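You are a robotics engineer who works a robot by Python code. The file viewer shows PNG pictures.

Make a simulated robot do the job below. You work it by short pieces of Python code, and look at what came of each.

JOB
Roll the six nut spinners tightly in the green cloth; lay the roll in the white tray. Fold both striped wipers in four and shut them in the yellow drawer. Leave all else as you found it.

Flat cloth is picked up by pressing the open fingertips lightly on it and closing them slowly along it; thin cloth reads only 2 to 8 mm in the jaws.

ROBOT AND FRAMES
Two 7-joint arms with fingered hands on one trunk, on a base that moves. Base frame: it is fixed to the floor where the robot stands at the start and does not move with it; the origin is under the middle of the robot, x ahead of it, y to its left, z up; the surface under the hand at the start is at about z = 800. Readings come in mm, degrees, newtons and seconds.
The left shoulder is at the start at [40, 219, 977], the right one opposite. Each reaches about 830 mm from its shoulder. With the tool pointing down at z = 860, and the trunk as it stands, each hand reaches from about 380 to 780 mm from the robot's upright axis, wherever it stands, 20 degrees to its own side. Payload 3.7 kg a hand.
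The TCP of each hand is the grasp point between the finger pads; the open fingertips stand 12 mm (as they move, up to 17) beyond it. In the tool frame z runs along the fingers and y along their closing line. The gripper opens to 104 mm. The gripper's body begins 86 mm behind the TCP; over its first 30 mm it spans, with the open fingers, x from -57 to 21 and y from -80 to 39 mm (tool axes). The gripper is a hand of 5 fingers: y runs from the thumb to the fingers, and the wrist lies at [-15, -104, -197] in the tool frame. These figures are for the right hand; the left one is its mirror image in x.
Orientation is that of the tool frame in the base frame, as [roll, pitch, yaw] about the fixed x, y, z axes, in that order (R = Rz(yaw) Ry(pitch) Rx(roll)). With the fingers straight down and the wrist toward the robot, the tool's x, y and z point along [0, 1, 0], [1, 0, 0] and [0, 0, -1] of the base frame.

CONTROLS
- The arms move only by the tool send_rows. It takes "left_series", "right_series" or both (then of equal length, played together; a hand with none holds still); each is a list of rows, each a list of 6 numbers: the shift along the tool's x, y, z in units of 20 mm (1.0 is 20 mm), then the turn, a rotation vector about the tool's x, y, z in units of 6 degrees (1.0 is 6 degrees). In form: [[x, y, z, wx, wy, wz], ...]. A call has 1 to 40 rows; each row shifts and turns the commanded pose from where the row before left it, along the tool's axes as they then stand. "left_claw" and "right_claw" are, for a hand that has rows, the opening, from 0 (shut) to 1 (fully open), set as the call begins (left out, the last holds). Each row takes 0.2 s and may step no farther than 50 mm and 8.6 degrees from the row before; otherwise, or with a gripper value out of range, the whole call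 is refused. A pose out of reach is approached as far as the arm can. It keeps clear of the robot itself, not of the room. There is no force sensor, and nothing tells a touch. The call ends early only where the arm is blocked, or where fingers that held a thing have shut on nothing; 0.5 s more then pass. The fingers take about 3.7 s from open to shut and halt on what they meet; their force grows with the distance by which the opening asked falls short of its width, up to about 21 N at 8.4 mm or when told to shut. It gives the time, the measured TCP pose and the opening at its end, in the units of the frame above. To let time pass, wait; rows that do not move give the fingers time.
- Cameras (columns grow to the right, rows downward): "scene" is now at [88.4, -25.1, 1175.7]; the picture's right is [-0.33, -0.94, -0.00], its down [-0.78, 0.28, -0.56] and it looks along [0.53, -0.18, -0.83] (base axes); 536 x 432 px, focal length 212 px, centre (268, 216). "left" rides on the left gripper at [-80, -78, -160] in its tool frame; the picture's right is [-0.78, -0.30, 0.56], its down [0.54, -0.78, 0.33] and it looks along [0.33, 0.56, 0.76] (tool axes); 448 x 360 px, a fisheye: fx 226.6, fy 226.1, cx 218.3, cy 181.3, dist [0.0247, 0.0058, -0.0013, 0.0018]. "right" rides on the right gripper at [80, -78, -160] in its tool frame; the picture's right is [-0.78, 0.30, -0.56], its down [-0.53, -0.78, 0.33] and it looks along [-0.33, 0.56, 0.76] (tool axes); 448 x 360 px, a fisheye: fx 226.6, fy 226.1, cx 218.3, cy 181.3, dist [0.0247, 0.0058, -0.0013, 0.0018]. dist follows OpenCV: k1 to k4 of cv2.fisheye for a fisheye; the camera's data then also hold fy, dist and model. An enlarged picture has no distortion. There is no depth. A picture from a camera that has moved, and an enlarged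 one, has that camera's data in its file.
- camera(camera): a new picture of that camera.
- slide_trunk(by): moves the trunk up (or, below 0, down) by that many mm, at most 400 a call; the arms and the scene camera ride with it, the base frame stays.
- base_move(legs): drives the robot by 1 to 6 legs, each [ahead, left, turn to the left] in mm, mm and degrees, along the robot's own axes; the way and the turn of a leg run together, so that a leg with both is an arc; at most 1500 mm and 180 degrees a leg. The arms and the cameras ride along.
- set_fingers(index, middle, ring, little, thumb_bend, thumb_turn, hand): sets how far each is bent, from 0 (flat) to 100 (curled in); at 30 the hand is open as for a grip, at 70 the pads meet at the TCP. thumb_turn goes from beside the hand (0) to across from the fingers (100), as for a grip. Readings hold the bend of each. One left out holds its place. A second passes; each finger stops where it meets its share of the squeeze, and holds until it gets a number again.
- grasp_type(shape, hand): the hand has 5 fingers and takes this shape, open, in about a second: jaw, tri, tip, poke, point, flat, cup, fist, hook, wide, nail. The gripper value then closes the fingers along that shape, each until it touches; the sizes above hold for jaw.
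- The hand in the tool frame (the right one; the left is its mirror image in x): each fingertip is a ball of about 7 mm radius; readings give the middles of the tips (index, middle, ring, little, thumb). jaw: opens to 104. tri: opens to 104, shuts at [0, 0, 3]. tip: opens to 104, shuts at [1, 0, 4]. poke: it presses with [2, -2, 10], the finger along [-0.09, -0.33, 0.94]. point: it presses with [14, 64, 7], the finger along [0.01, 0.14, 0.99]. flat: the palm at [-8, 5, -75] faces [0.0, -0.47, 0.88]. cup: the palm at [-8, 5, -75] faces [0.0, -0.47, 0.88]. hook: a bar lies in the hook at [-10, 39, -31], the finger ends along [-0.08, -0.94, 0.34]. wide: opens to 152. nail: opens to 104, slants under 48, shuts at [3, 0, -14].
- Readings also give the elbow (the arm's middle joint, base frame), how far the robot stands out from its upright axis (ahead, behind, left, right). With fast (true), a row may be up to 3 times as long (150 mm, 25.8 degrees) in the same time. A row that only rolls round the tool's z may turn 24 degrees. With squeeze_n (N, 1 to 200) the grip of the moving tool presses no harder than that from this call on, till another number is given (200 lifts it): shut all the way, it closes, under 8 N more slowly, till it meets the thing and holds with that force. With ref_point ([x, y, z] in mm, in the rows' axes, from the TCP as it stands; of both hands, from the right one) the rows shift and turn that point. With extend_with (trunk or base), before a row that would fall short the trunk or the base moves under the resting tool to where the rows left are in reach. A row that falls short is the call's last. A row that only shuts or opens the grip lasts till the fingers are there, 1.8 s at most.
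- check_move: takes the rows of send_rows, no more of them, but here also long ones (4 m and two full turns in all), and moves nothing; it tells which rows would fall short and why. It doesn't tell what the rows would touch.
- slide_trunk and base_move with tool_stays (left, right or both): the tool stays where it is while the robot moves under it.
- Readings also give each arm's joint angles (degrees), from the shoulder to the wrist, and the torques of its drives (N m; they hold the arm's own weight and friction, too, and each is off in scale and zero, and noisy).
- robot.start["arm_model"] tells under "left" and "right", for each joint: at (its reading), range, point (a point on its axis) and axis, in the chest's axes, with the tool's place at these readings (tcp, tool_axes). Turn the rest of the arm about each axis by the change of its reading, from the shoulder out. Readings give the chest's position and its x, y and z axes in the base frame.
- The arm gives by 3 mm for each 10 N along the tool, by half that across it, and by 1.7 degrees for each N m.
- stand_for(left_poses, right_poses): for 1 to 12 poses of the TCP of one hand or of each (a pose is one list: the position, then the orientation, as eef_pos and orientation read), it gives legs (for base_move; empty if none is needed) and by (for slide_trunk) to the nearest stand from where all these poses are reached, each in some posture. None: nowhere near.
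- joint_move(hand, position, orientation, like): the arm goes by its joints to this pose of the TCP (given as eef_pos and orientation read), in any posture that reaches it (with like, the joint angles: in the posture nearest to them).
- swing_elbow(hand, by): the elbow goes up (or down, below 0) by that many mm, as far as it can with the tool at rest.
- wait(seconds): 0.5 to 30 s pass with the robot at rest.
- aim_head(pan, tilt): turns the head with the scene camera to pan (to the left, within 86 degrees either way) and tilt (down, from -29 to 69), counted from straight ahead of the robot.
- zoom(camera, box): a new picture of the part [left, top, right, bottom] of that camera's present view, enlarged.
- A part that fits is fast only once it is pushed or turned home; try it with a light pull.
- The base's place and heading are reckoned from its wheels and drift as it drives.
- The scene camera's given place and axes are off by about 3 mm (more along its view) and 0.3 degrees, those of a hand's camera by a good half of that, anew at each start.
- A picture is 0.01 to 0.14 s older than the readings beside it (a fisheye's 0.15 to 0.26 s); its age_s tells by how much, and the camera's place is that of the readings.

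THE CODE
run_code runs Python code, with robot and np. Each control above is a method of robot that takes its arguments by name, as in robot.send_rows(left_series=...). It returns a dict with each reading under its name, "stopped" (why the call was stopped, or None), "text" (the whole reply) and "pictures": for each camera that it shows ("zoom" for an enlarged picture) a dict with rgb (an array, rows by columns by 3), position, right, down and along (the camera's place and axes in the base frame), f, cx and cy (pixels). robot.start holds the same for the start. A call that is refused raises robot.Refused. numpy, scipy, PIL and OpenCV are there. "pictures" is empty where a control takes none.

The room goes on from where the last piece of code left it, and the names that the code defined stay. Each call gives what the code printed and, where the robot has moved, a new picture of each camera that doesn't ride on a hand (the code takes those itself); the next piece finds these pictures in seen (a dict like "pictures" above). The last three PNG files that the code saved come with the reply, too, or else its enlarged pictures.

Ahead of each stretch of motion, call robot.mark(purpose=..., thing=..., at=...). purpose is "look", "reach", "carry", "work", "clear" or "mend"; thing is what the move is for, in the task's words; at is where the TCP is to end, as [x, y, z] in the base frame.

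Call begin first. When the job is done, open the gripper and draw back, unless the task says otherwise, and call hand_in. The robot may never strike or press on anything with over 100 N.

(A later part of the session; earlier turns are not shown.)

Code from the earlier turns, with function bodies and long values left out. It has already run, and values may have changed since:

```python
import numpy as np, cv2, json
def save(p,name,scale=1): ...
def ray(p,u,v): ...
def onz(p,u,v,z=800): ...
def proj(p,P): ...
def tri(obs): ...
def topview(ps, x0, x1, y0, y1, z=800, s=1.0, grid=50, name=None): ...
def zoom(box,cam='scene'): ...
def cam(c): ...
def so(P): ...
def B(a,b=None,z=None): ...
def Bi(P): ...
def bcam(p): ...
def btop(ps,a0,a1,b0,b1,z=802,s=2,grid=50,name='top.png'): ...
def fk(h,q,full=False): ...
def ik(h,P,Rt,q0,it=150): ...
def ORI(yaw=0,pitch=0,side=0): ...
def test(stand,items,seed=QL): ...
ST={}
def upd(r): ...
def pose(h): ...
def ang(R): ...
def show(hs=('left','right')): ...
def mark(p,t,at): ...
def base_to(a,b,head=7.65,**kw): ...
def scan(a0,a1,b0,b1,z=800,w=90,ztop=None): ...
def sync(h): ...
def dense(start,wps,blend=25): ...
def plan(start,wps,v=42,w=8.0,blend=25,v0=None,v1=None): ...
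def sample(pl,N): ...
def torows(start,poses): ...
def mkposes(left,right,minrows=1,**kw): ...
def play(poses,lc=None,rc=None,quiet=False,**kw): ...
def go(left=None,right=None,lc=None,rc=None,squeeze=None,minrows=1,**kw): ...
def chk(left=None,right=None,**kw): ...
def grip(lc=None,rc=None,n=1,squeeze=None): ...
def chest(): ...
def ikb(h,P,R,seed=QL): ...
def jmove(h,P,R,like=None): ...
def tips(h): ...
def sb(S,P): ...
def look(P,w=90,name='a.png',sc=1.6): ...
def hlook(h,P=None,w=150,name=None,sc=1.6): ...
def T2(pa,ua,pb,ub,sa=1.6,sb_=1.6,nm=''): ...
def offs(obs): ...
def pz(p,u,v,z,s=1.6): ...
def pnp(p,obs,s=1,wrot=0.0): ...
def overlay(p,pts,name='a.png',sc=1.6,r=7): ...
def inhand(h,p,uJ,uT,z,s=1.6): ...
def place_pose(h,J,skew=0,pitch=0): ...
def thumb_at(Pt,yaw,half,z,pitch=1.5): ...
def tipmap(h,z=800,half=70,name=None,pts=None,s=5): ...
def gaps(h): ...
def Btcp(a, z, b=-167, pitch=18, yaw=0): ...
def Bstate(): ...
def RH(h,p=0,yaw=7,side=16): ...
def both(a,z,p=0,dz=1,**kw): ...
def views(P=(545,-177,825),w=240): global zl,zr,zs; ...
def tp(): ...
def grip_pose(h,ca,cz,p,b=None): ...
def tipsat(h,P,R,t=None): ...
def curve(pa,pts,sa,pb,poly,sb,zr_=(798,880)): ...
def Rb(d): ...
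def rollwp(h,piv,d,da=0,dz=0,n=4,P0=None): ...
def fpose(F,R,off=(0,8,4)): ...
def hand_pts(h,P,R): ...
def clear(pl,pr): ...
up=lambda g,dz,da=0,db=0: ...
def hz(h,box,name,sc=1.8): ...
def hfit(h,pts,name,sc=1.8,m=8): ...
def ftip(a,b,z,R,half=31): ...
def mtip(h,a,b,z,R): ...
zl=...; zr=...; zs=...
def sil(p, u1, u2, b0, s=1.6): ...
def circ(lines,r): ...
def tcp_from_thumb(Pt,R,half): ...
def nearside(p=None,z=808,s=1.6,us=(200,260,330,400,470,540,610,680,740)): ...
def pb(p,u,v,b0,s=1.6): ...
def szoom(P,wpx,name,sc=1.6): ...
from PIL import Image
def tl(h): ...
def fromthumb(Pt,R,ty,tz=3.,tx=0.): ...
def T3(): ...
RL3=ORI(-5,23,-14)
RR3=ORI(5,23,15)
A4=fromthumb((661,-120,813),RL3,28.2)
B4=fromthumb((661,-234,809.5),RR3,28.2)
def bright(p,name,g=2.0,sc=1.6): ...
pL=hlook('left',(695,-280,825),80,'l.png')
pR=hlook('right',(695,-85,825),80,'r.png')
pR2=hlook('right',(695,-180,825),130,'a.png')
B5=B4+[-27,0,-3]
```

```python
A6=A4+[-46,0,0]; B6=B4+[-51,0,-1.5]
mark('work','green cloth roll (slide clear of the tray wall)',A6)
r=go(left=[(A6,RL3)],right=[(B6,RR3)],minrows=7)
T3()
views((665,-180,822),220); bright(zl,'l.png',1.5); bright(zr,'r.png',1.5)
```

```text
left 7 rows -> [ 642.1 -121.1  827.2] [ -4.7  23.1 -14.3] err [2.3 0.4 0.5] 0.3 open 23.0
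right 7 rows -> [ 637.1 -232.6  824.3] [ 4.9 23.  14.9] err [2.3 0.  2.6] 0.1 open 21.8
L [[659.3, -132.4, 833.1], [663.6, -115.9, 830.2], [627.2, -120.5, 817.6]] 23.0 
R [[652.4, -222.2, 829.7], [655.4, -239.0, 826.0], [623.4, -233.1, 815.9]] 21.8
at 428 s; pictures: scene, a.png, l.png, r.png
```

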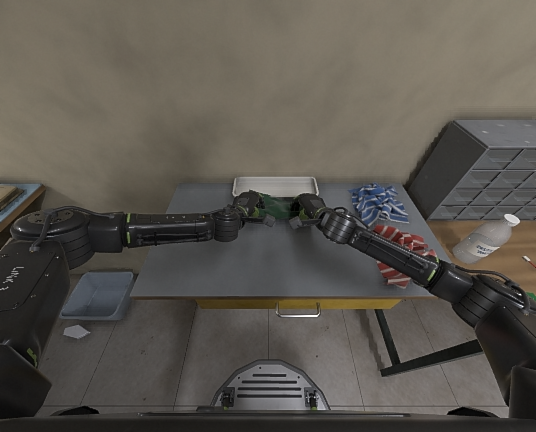

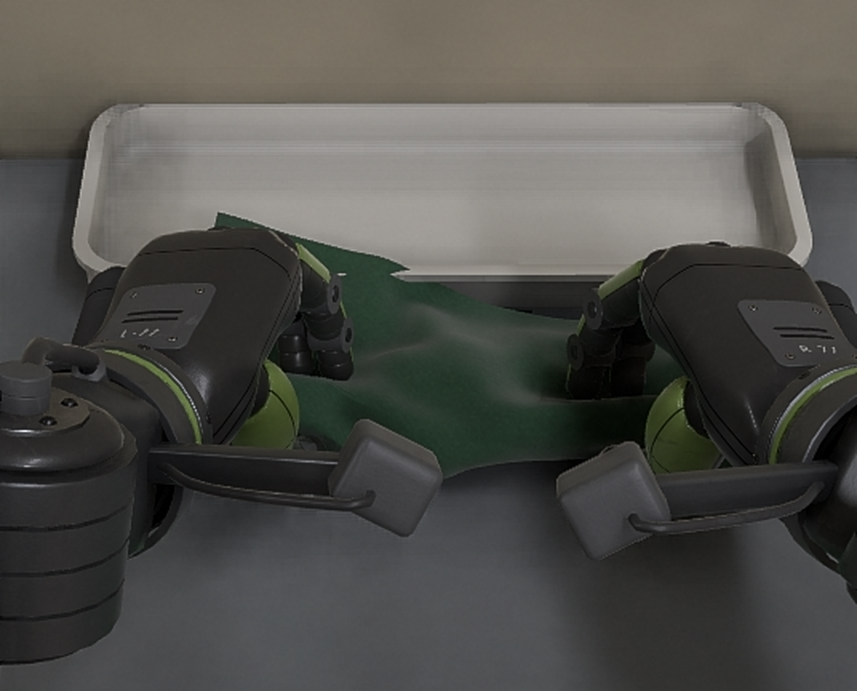

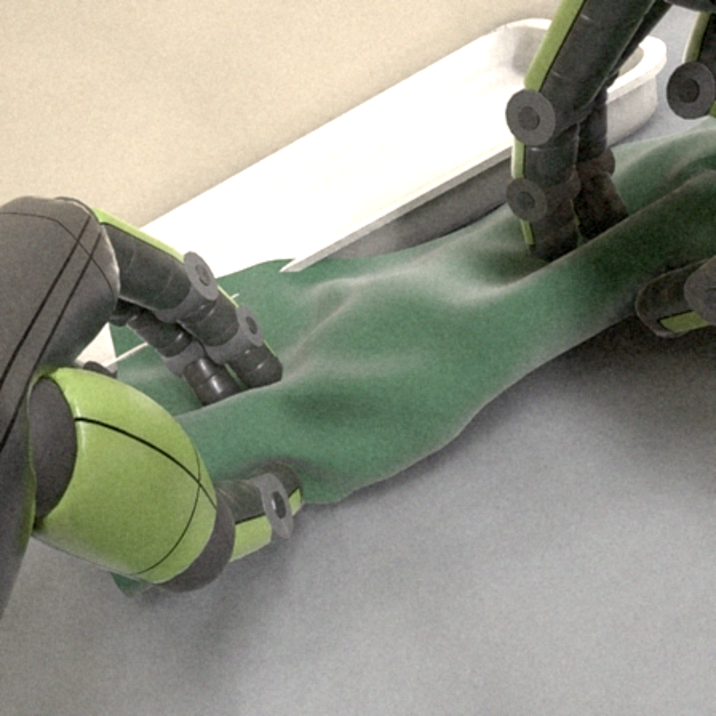

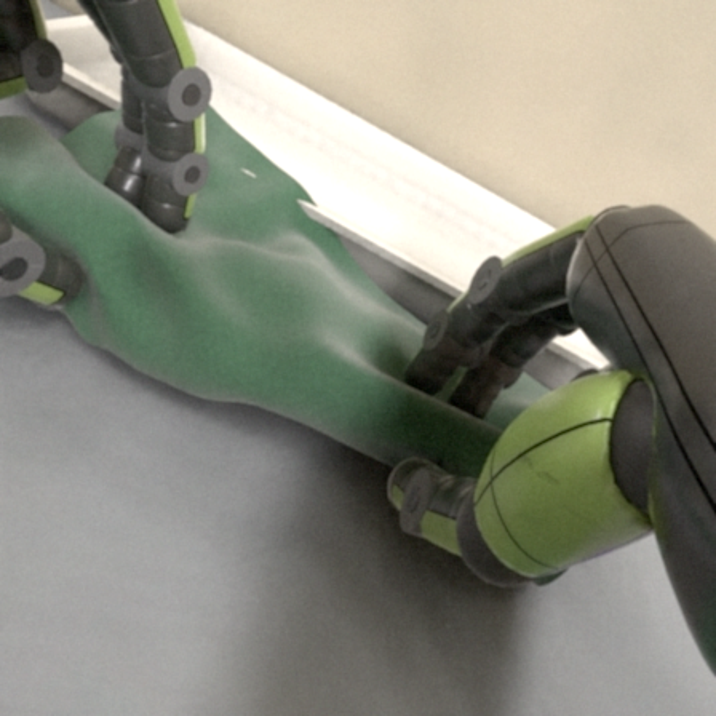

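```python
print('near')
for b0,ul,ur,us in [(-205,((505,385),(570,345)),((270,410),(340,442)),((490,464),(555,461)))]:
    for l in [sil(zl,*ul,b0),sil(zr,*ur,b0),sil(zs,*us,b0)]: print(b0,l[0].round(1),l[1].round(2))
for b0,ul,ur in [(-150,((345,497),(420,462)),((120,355),(175,388)))]:
    for l in [sil(zl,*ul,b0),sil(zr,*ur,b0)]: print(b0,l[0].round(1),l[1].round(2))
print('far')
for b0,ul,ur,us in [(-215,((440,238),(505,207)),((390,298),(420,322)),((520,313),(575,321)))]:
    for l in [sil(zl,*ul,b0),sil(zr,*ur,b0),sil(zs,*us,b0)]: print(b0,l[0].round(1),l[1].round(2), 'a at z820',(l[0]+l[1]*(20/l[1][1])).round(1))
print('tail edge',[pz(zs,*u,z).round(0).tolist() for u,z in [((217,212),838),((300,237),838),((400,267),835),((440,283),830),((500,308),820)]])
pS=look((690,-200,820),90,'a.png'); bright(pS,'a.png',1.6)
pL=hlook('left',(690,-200,820),110,'l.png'); bright(pL,'l.png',1.4)
pR=hlook('right',(690,-180,820),110,'r.png'); bright(pR,'r.png',1.5)
```

```text
near
-205 [636.6 800. ] [-0.64  0.77]
-205 [641.1 800. ] [-0.69  0.73]
-205 [641.1 800. ] [-0.66  0.76]
-150 [625.6 800. ] [-0.63  0.78]
-150 [629.9 800. ] [-0.64  0.77]
far
-215 [724. 800.] [-0.83  0.56] a at z820 [694.5 820. ]
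-215 [724.5 800. ] [-0.83  0.56] a at z820 [694.6 820. ]
-215 [727.1 800. ] [-0.73  0.69] a at z820 [706.1 820. ]
tail edge [[751.0, -79.0, 838.0], [735.0, -115.0, 838.0], [720.0, -157.0, 835.0], [715.0, -174.0, 830.0], [711.0, -200.0, 820.0]]
at 428 s; pictures: a.png, l.png, r.png
```

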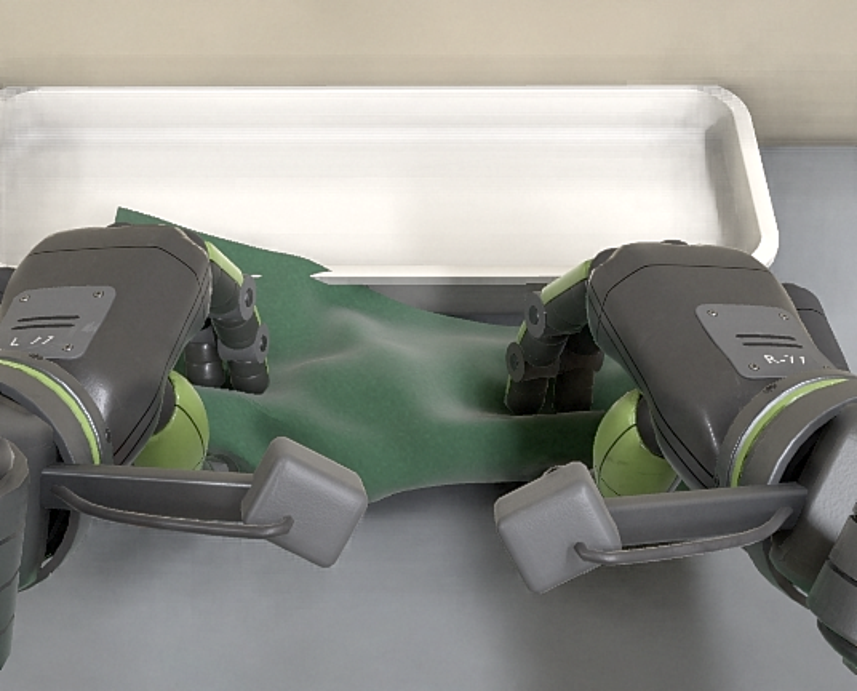

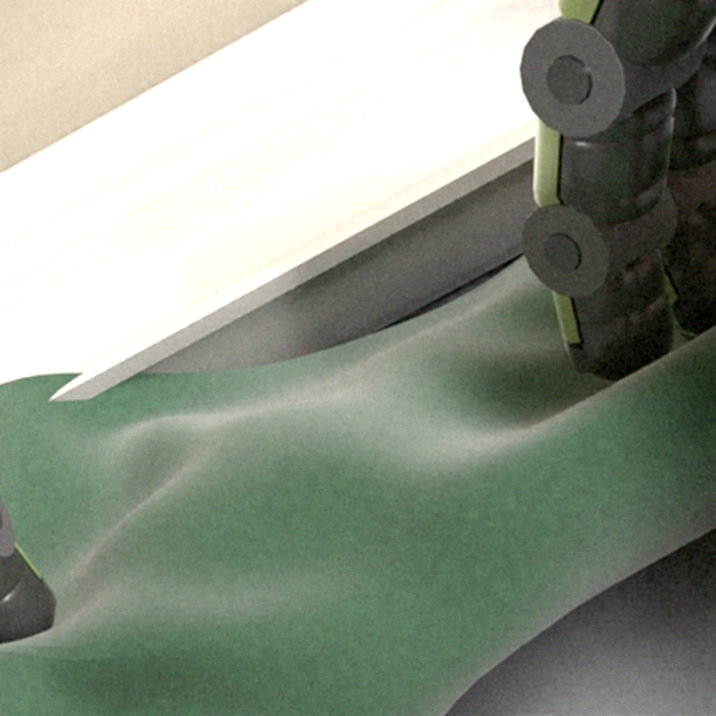

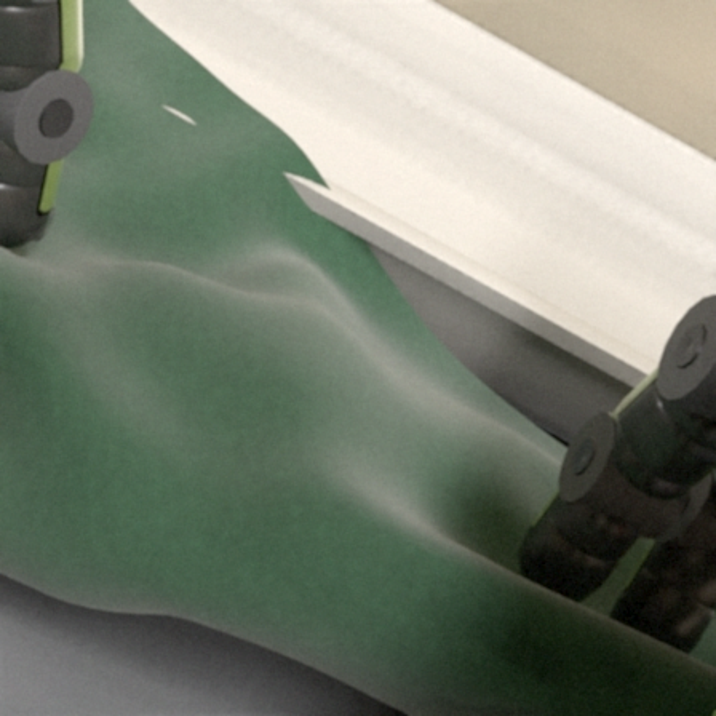

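```python
A7=fromthumb((623,-120,815),RL3,41.7); B7=fromthumb((620,-233,811.5),RR3,41.7)
RL4=ORI(-5,9,-14); RR4=ORI(5,9,15)
A8=fromthumb((622,-120,813),RL4,41.7); B8=fromthumb((620,-233,809.5),RR4,41.7)
print(clear((A7,RL3),(B7,RR3)),clear((A8,RL4),(B8,RR4)))
mark('reach','green cloth roll (fingers behind it)',A8)
r=go(left=[(A7,RL3)],right=[(B7,RR3)],lc=66,rc=66,squeeze=10,minrows=8)
T3()
r=go(left=[(A8,RL4)],right=[(B8,RR4)],minrows=3)
T3()
views((665,-180,822),220); bright(zl,'l.png',1.4); bright(zr,'r.png',1.5)
```

```text
4.087824231291094 -2.786216512916589
left 8 rows -> [ 661.6 -122.2  832.3] [ -4.8  22.9 -14.2] err [ 1.5  0.4 -1.7] 0.3 open 65.1
right 8 rows -> [ 659.1 -230.4  832.2] [ 5.1 22.8 14.9] err [1.9 0.1 1.7] 0.2 open 65.9
L [[697.6, -135.5, 845.9], [700.6, -118.3, 842.4], [625.2, -118.8, 812.7]] 65.1 
R [[695.2, -216.9, 846.4], [699.0, -235.1, 842.4], [621.7, -232.9, 813.4]] 65.9
left 3 rows -> [ 663.7 -122.5  820.9] [ -4.8   8.9 -13.9] err [ 1.1  0.3 -1.5] 0.3 open 65.5
right 3 rows -> [ 662.3 -229.9  821.3] [ 5.1  8.9 14.8] err [1.6 0.3 2.4] 0.2 open 64.7
L [[701.8, -136.0, 825.1], [703.9, -118.7, 821.5], [623.7, -118.9, 810.7]] 65.5 
R [[700.7, -216.2, 826.2], [703.5, -234.5, 821.8], [622.9, -232.8, 813.1]] 64.7
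at 431 s; pictures: scene, a.png, l.png, r.png
```

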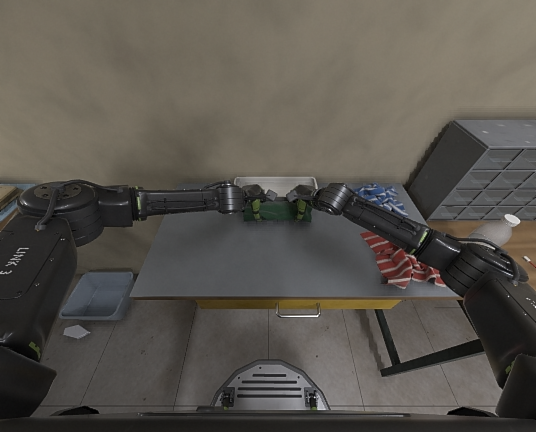

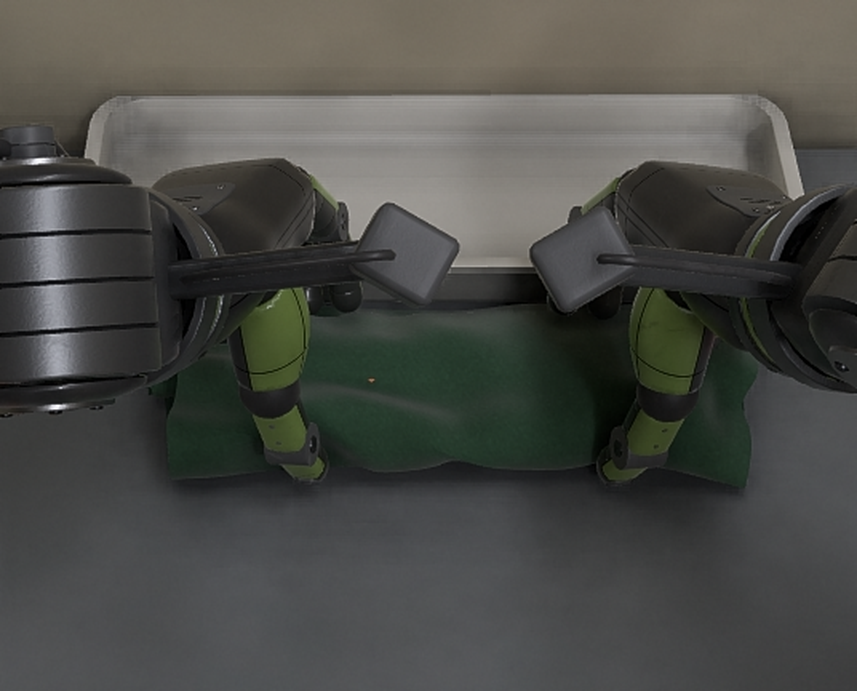

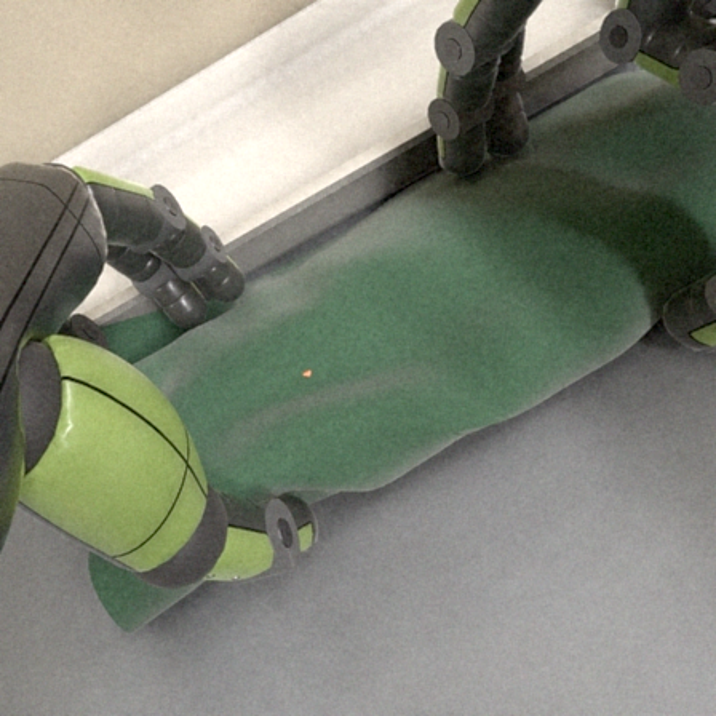

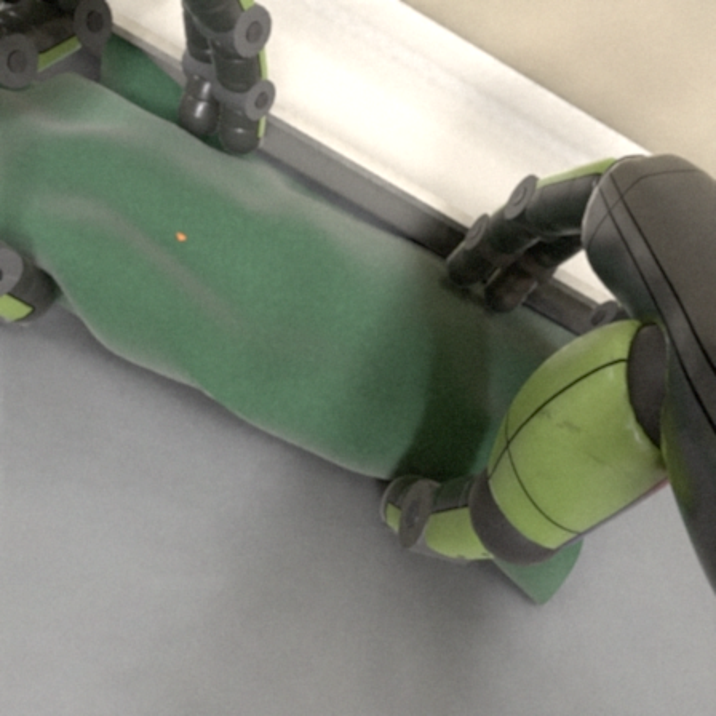

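```python
RL5=ORI(-5,3,-15); RR5=ORI(5,3,16)
A9=fromthumb((623,-119,814),RL5,41.7); B9=fromthumb((622,-235,809),RR5,41.7)
print(clear((A9,RL5),(B9,RR5)))
r=go(left=[(A9,RL5)],right=[(B9,RR5)],minrows=2)
T3()
views((680,-180,815),200); bright(zl,'l.png',1.4); bright(zr,'r.png',1.5)
```

```text
3.318680593307633
left 2 rows -> [ 664.7 -121.3  818.7] [ -5.2   3.3 -15. ] err [ 0.3  0.6 -0.4] 0.3 open 65.1
right 2 rows -> [ 665.1 -231.4  818.9] [ 5.1  3.2 16. ] err [1.7 0.8 4.8] 0.2 open 68.6
L [[702.9, -135.1, 819.3], [703.9, -117.5, 815.1], [623.8, -117.4, 812.5]] 65.1 
R [[703.8, -217.6, 820.0], [703.4, -234.8, 814.3], [623.4, -234.1, 813.7]] 68.6
at 432 s; pictures: scene, a.png, l.png, r.png
```

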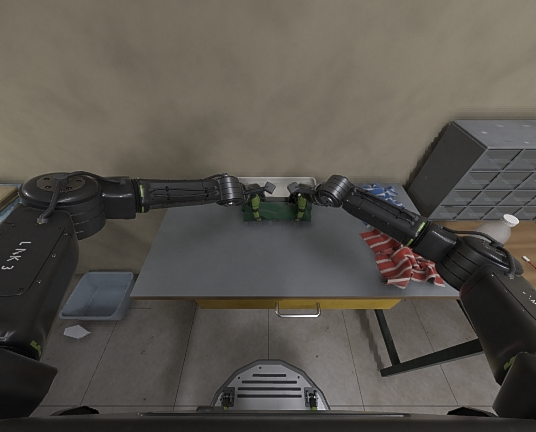

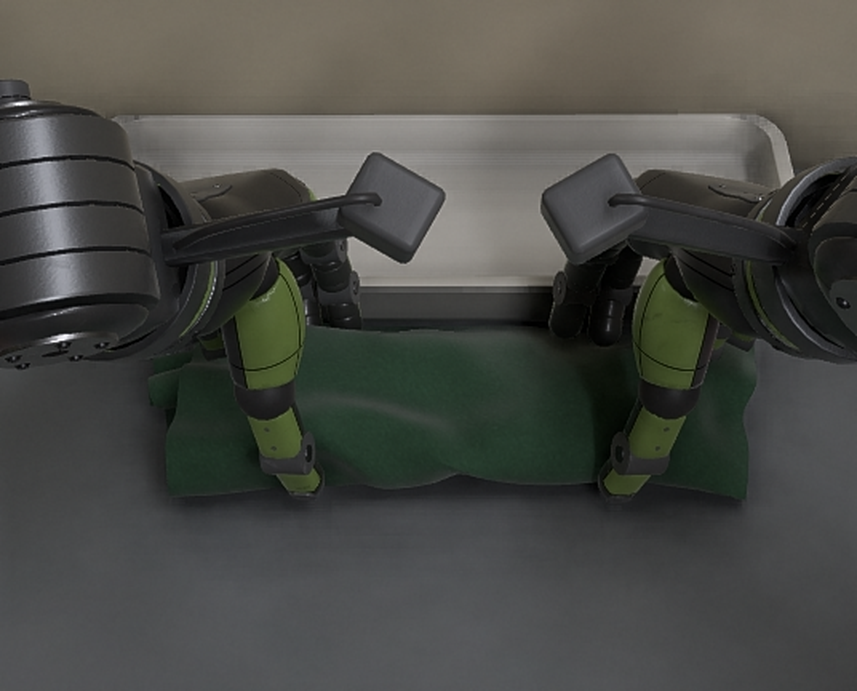

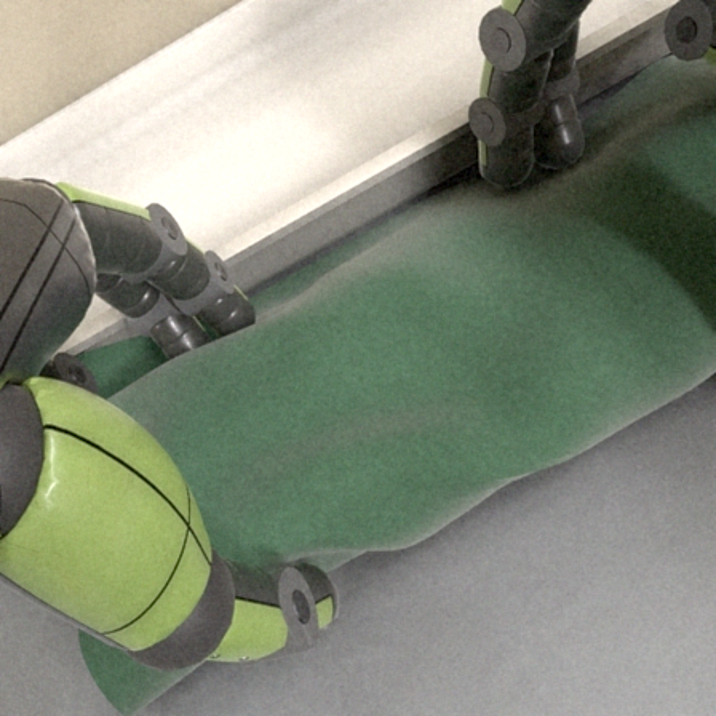

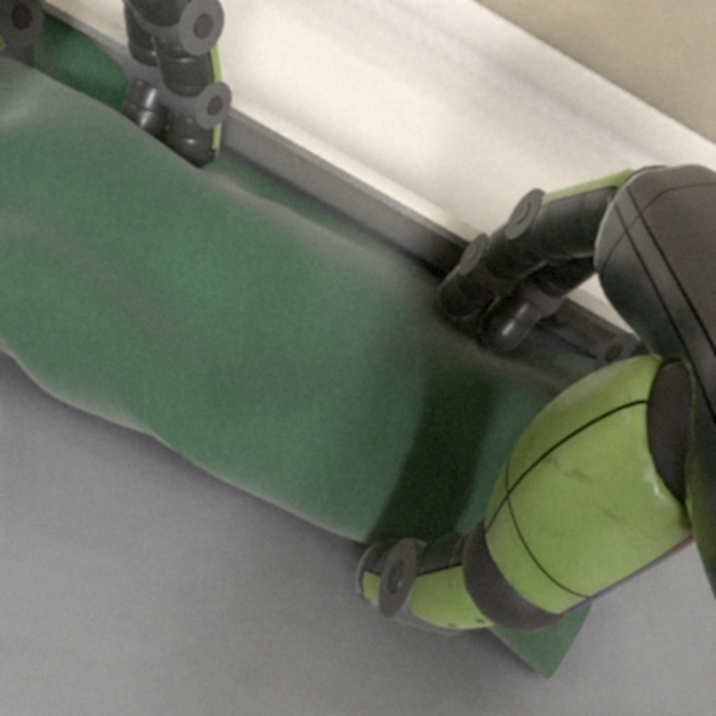

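```python
RL5=ORI(-5,0,-14); RR5=ORI(5,0,15)
A9=np.array([665,-121,815.5]); B9=np.array([666,-234,812.5])
print(clear((A9,RL5),(B9,RR5)))
r=go(right=[(np.array([665,-233,818.]),ORI(5,2,16))],rc=74,minrows=3)
T3()
r=go(left=[(A9,RL5)],right=[(B9,RR5)],minrows=2)
T3()
views((690,-200,812),150); bright(zl,'l.png',1.7); bright(zr,'r.png',1.9)
```

```text
-1.8301010560617854
right 3 rows -> [ 664.4 -231.7  819.8] [ 4.9  1.8 15.7] err [-0.6  1.3  1.8] 0.3 open 74.1
L [[702.6, -135.4, 818.9], [704.0, -117.1, 814.5], [623.5, -117.7, 812.0]] 65.5 
R [[706.8, -218.4, 820.3], [704.9, -233.9, 814.5], [619.4, -233.8, 815.3]] 74.1
left 2 rows -> [ 663.6 -121.3  817.2] [ -5.3   0.8 -14.1] err [-1.4 -0.3  1.7] 0.8 open 65.5
right 2 rows -> [ 663.5 -231.4  819.6] [ 4.9  0.7 15. ] err [-2.5  2.6  7.1] 0.7 open 74.5
L [[701.8, -135.1, 815.9], [703.0, -116.7, 811.8], [622.5, -117.3, 812.8]] 65.5 
R [[705.9, -218.2, 819.2], [705.3, -234.6, 813.4], [618.5, -233.5, 816.0]] 74.5
at 434 s; pictures: scene, a.png, l.png, r.png
```

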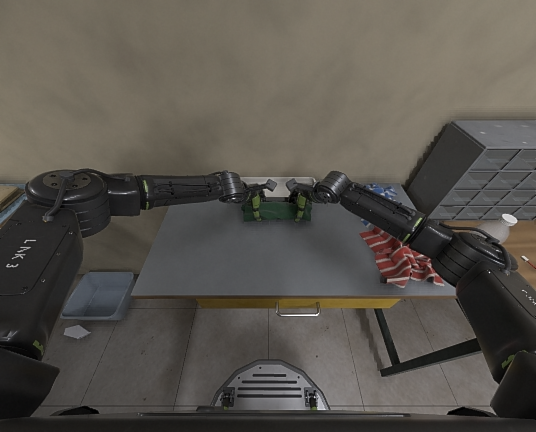

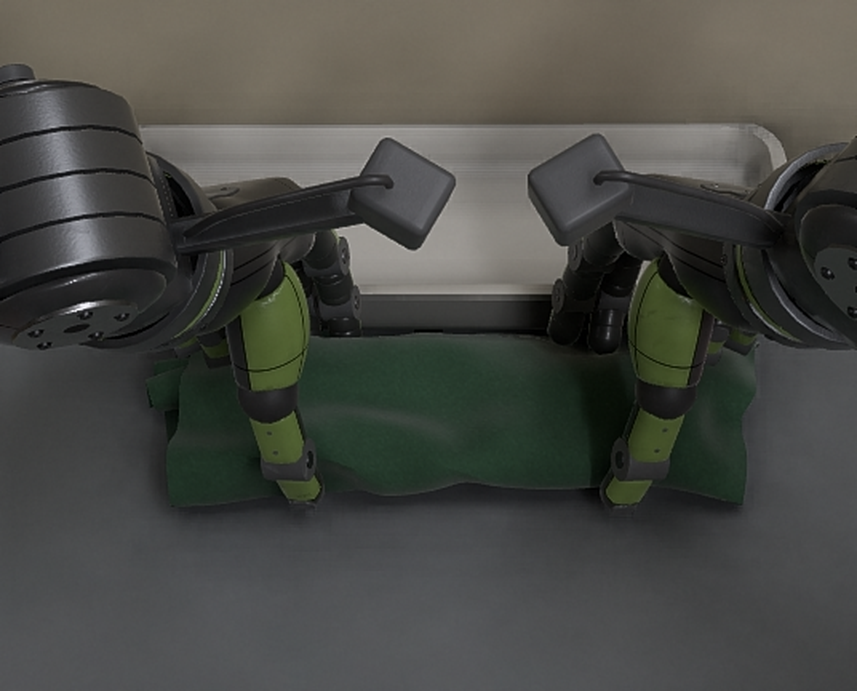

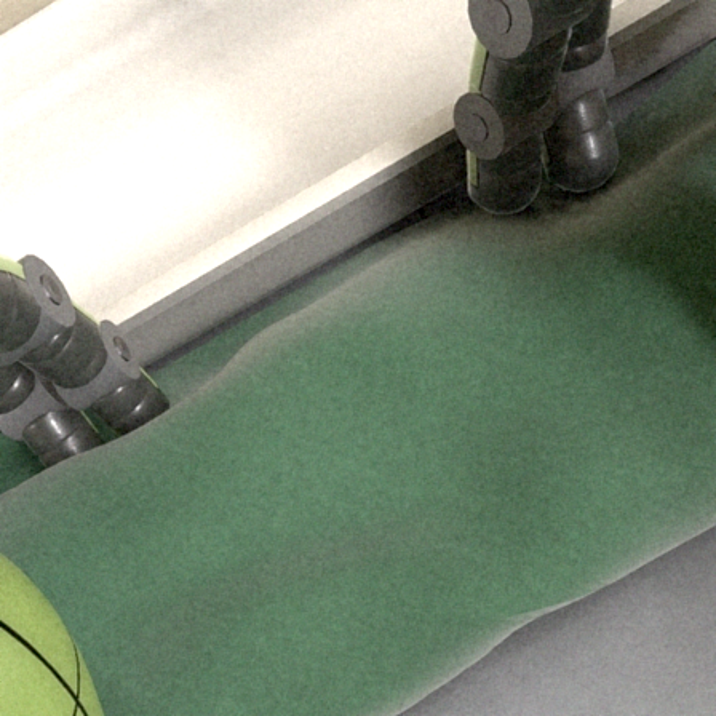

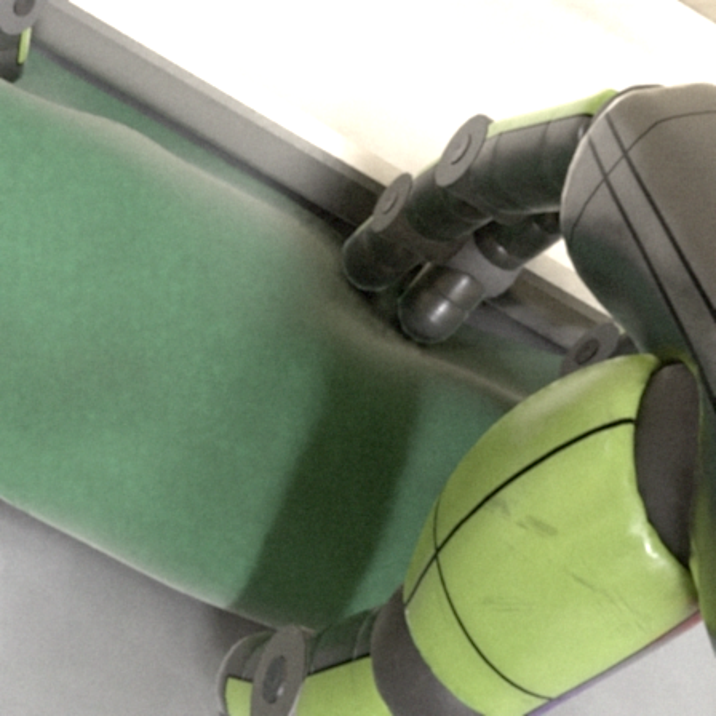

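```python
RL5=ORI(-5,1,-14); RR5=ORI(5,1,15)
A9=np.array([660,-120,816.]); B9=np.array([659,-235,813])
mark('reach','green cloth roll',A9)
r=go(left=[(A9,RL5)],right=[(B9,RR5)],lc=56,rc=56,squeeze=9,minrows=4)
T3()
views((670,-180,815),220); bright(zl,'l.png',1.5); bright(zr,'r.png',1.7)
```

```text
left 4 rows -> [ 662.5 -119.1  816. ] [ -5.    1.3 -14.1] err [2.5 0.9 0. ] 0.3 open 49.5
right 4 rows -> [ 662.  -233.4  819.5] [ 5.1  1.1 14.9] err [3.  1.6 6.5] 0.1 open 62.4
L [[695.2, -131.8, 814.7], [695.4, -114.2, 810.2], [631.0, -117.7, 812.0]] 49.5 
R [[694.6, -221.2, 819.3], [700.8, -236.7, 813.9], [622.6, -234.9, 815.4]] 62.4
at 436 s; pictures: scene, a.png, l.png, r.png
```

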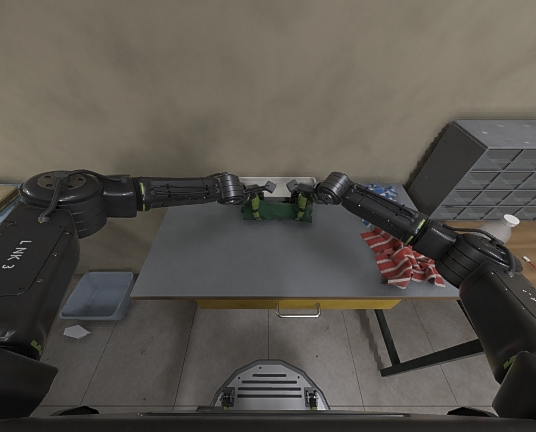

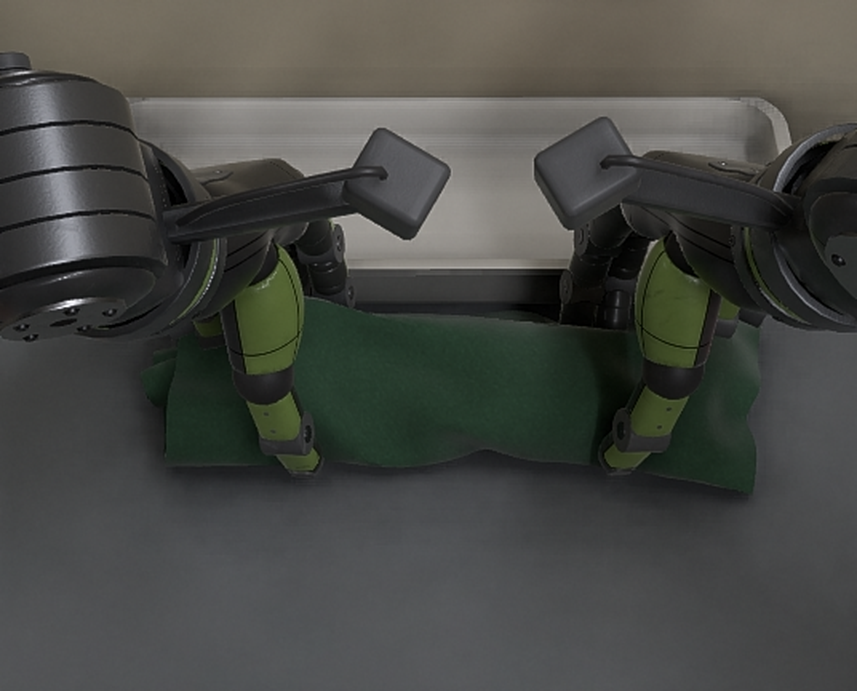

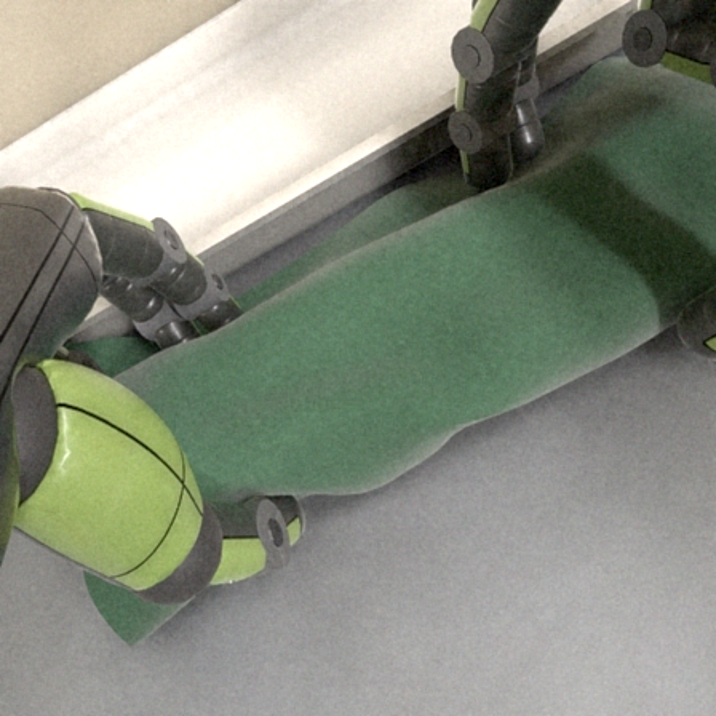

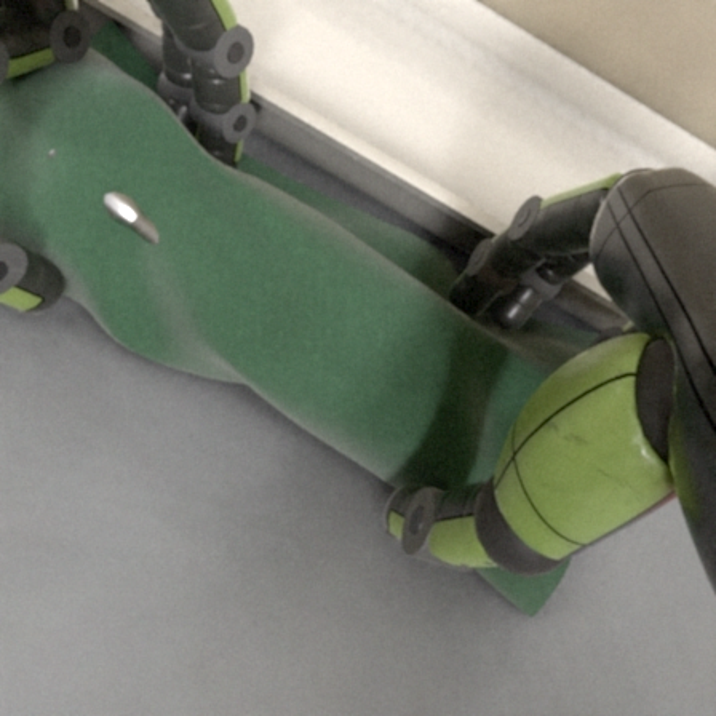

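```python
print(tips('right').round(1), ST['right_bend'])
pL=hlook('left',(705,-250,825),70,'l.png'); bright(pL,'l.png',2.0)
pR=hlook('right',(700,-245,822),70,'r.png'); bright(pR,'r.png',2.4)
pS=look((705,-260,822),45,'a.png'); bright(pS,'a.png',1.8)
```

```text
[[ 694.6 -221.2  819.3]
 [ 700.8 -236.7  813.9]
 [ 657.2 -273.5  869.9]
 [ 657.9 -285.7  874. ]
 [ 622.6 -234.9  815.4]] [49.0, 46.0, 98.0, 99.0, 44.0, 99.0]
at 436 s; pictures: l.png, r.png, a.png
```

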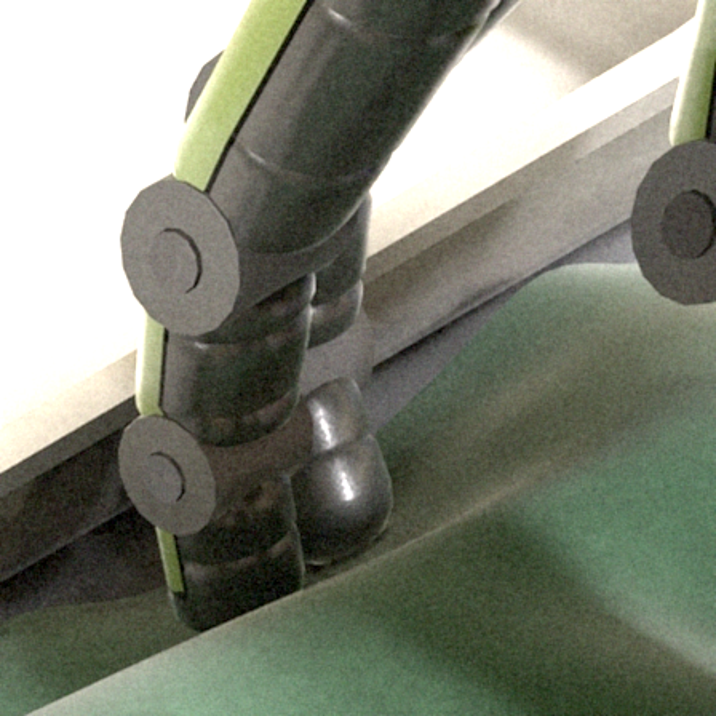

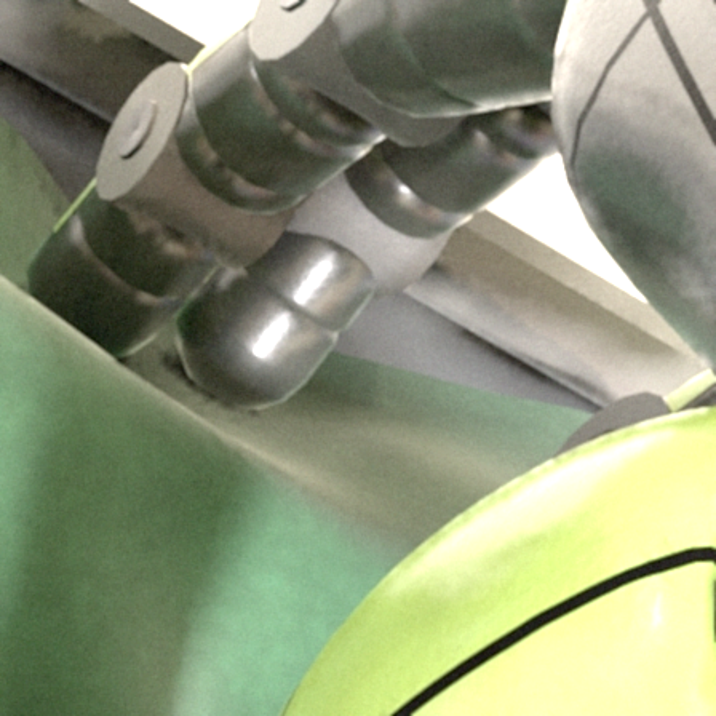

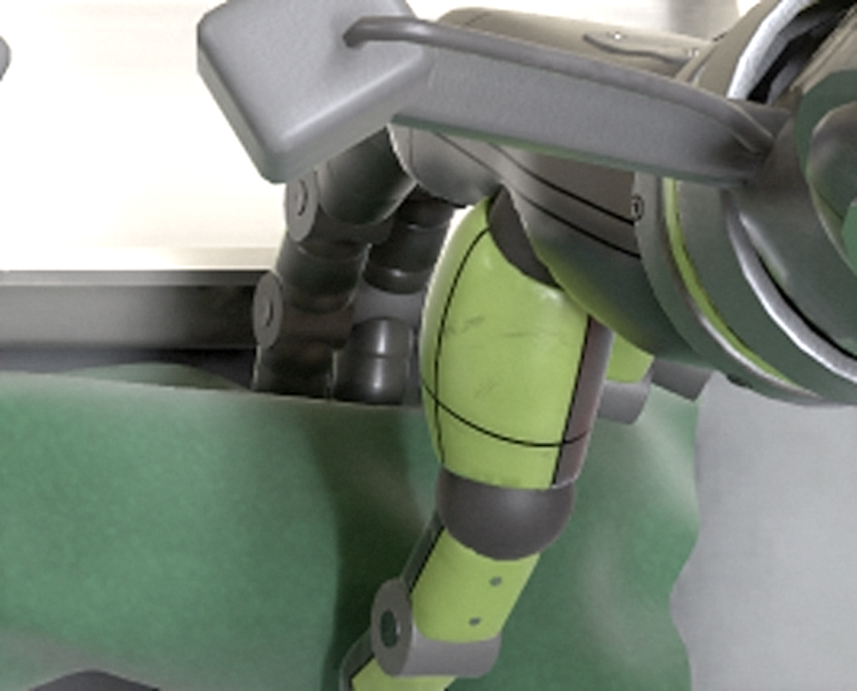

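```python
B9=np.array([659,-236,816.5]); RR5=ORI(5,0,14)
print(clear((A9,RL5),(B9,RR5)))
r=go(left=[(A9+[0,0,0.5],RL5)],right=[(B9,RR5)],lc=42,rc=42,squeeze=8,minrows=6)
T3(); print(ST['left_bend'],ST['right_bend'])
views((665,-180,820),240); bright(zl,'l.png',1.5); bright(zr,'r.png',1.7)
```

```text
-1.6021484748148822
left 6 rows -> [ 661.4 -119.4  815.2] [ -5.2   1.1 -14.1] err [ 1.4  0.6 -1.3] 0.2 open 36.7
right 6 rows -> [ 662.8 -234.9  821.1] [ 5.  0. 14.] err [3.8 1.1 4.6] 0.0 open 37.1
L [[685.5, -131.5, 813.6], [684.8, -113.6, 810.4], [636.3, -118.8, 813.5]] 36.7 
R [[686.4, -224.3, 820.2], [686.0, -239.4, 817.0], [638.4, -235.4, 819.0]] 37.1
[56.0, 58.0, 100.0, 100.0, 55.0, 100.0] [57.0, 58.0, 100.0, 100.0, 55.0, 100.0]
at 438 s; pictures: scene, a.png, l.png, r.png
```

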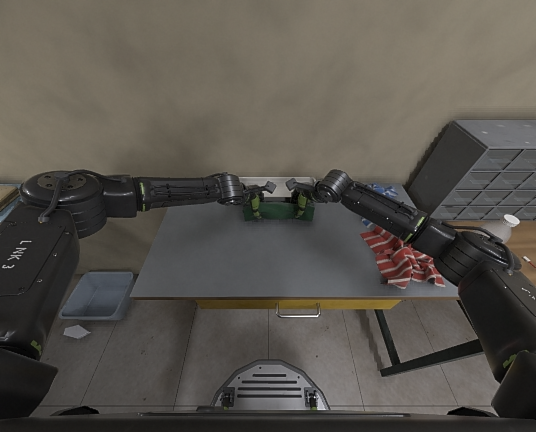

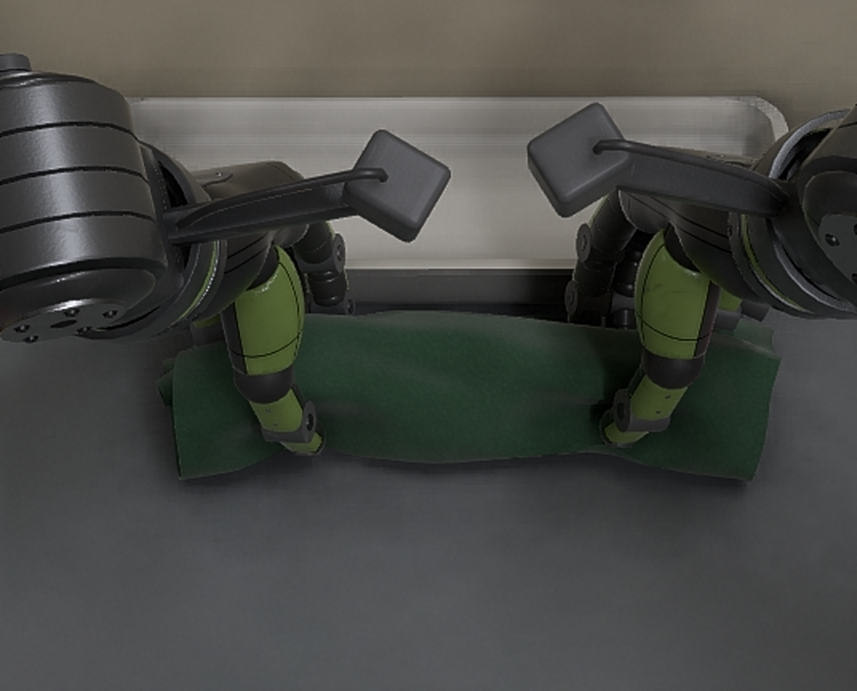

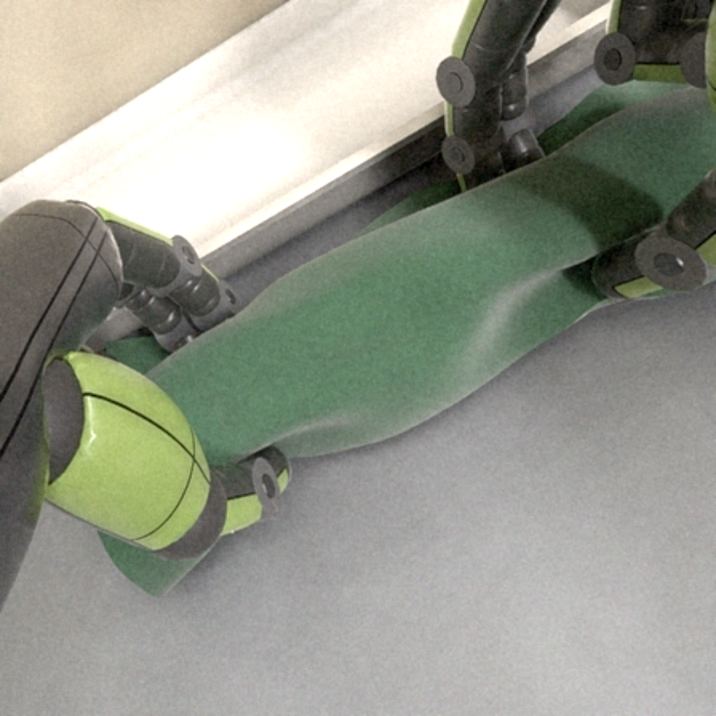

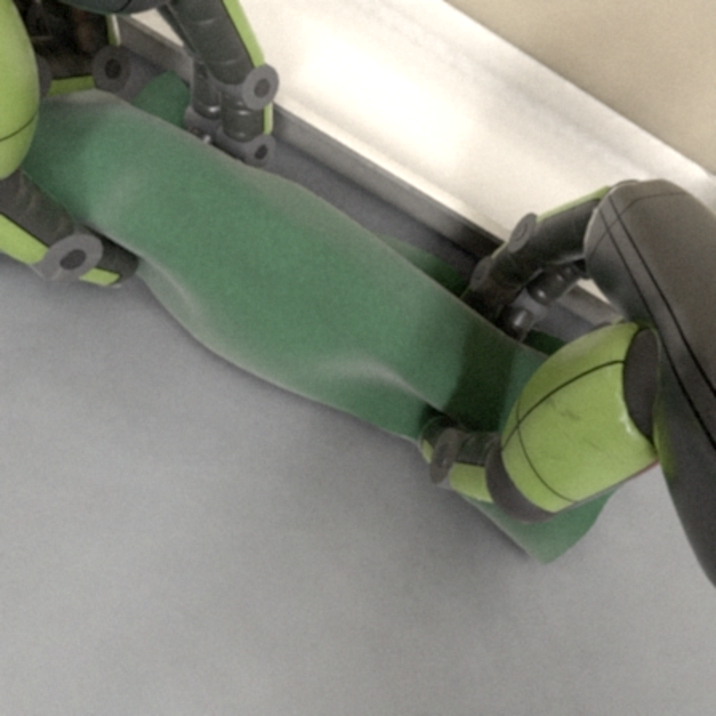

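```python
mark('carry','green cloth roll',A9+[0,0,14])
r=go(left=[(A9+[0,0,14],RL5)],right=[(B9+[1,0,11],RR5)],lc=26,rc=26,squeeze=6,minrows=7)
T3(); print(ST['left_bend'],ST['right_bend'])
views((665,-180,825),240); bright(zl,'l.png',1.5); bright(zr,'r.png',1.7)
```

```text
left 7 rows -> [ 660.9 -119.2  828.5] [ -5.1   1.3 -14. ] err [ 0.9  0.8 -1.5] 0.3 open 31.6
right 7 rows -> [ 662.  -235.4  829.4] [ 5.  -0.3 13.9] err [2.  0.6 1.9] 0.3 open 18.3
L [[683.1, -130.9, 827.2], [681.3, -113.8, 823.7], [639.4, -118.7, 825.6]] 31.6 
R [[676.6, -224.5, 827.7], [676.2, -241.7, 822.5], [641.4, -236.4, 827.0]] 18.3
[58.0, 61.0, 98.0, 100.0, 57.0, 100.0] [63.0, 64.0, 96.0, 97.0, 61.0, 100.0]
at 441 s; pictures: scene, a.png, l.png, r.png
```

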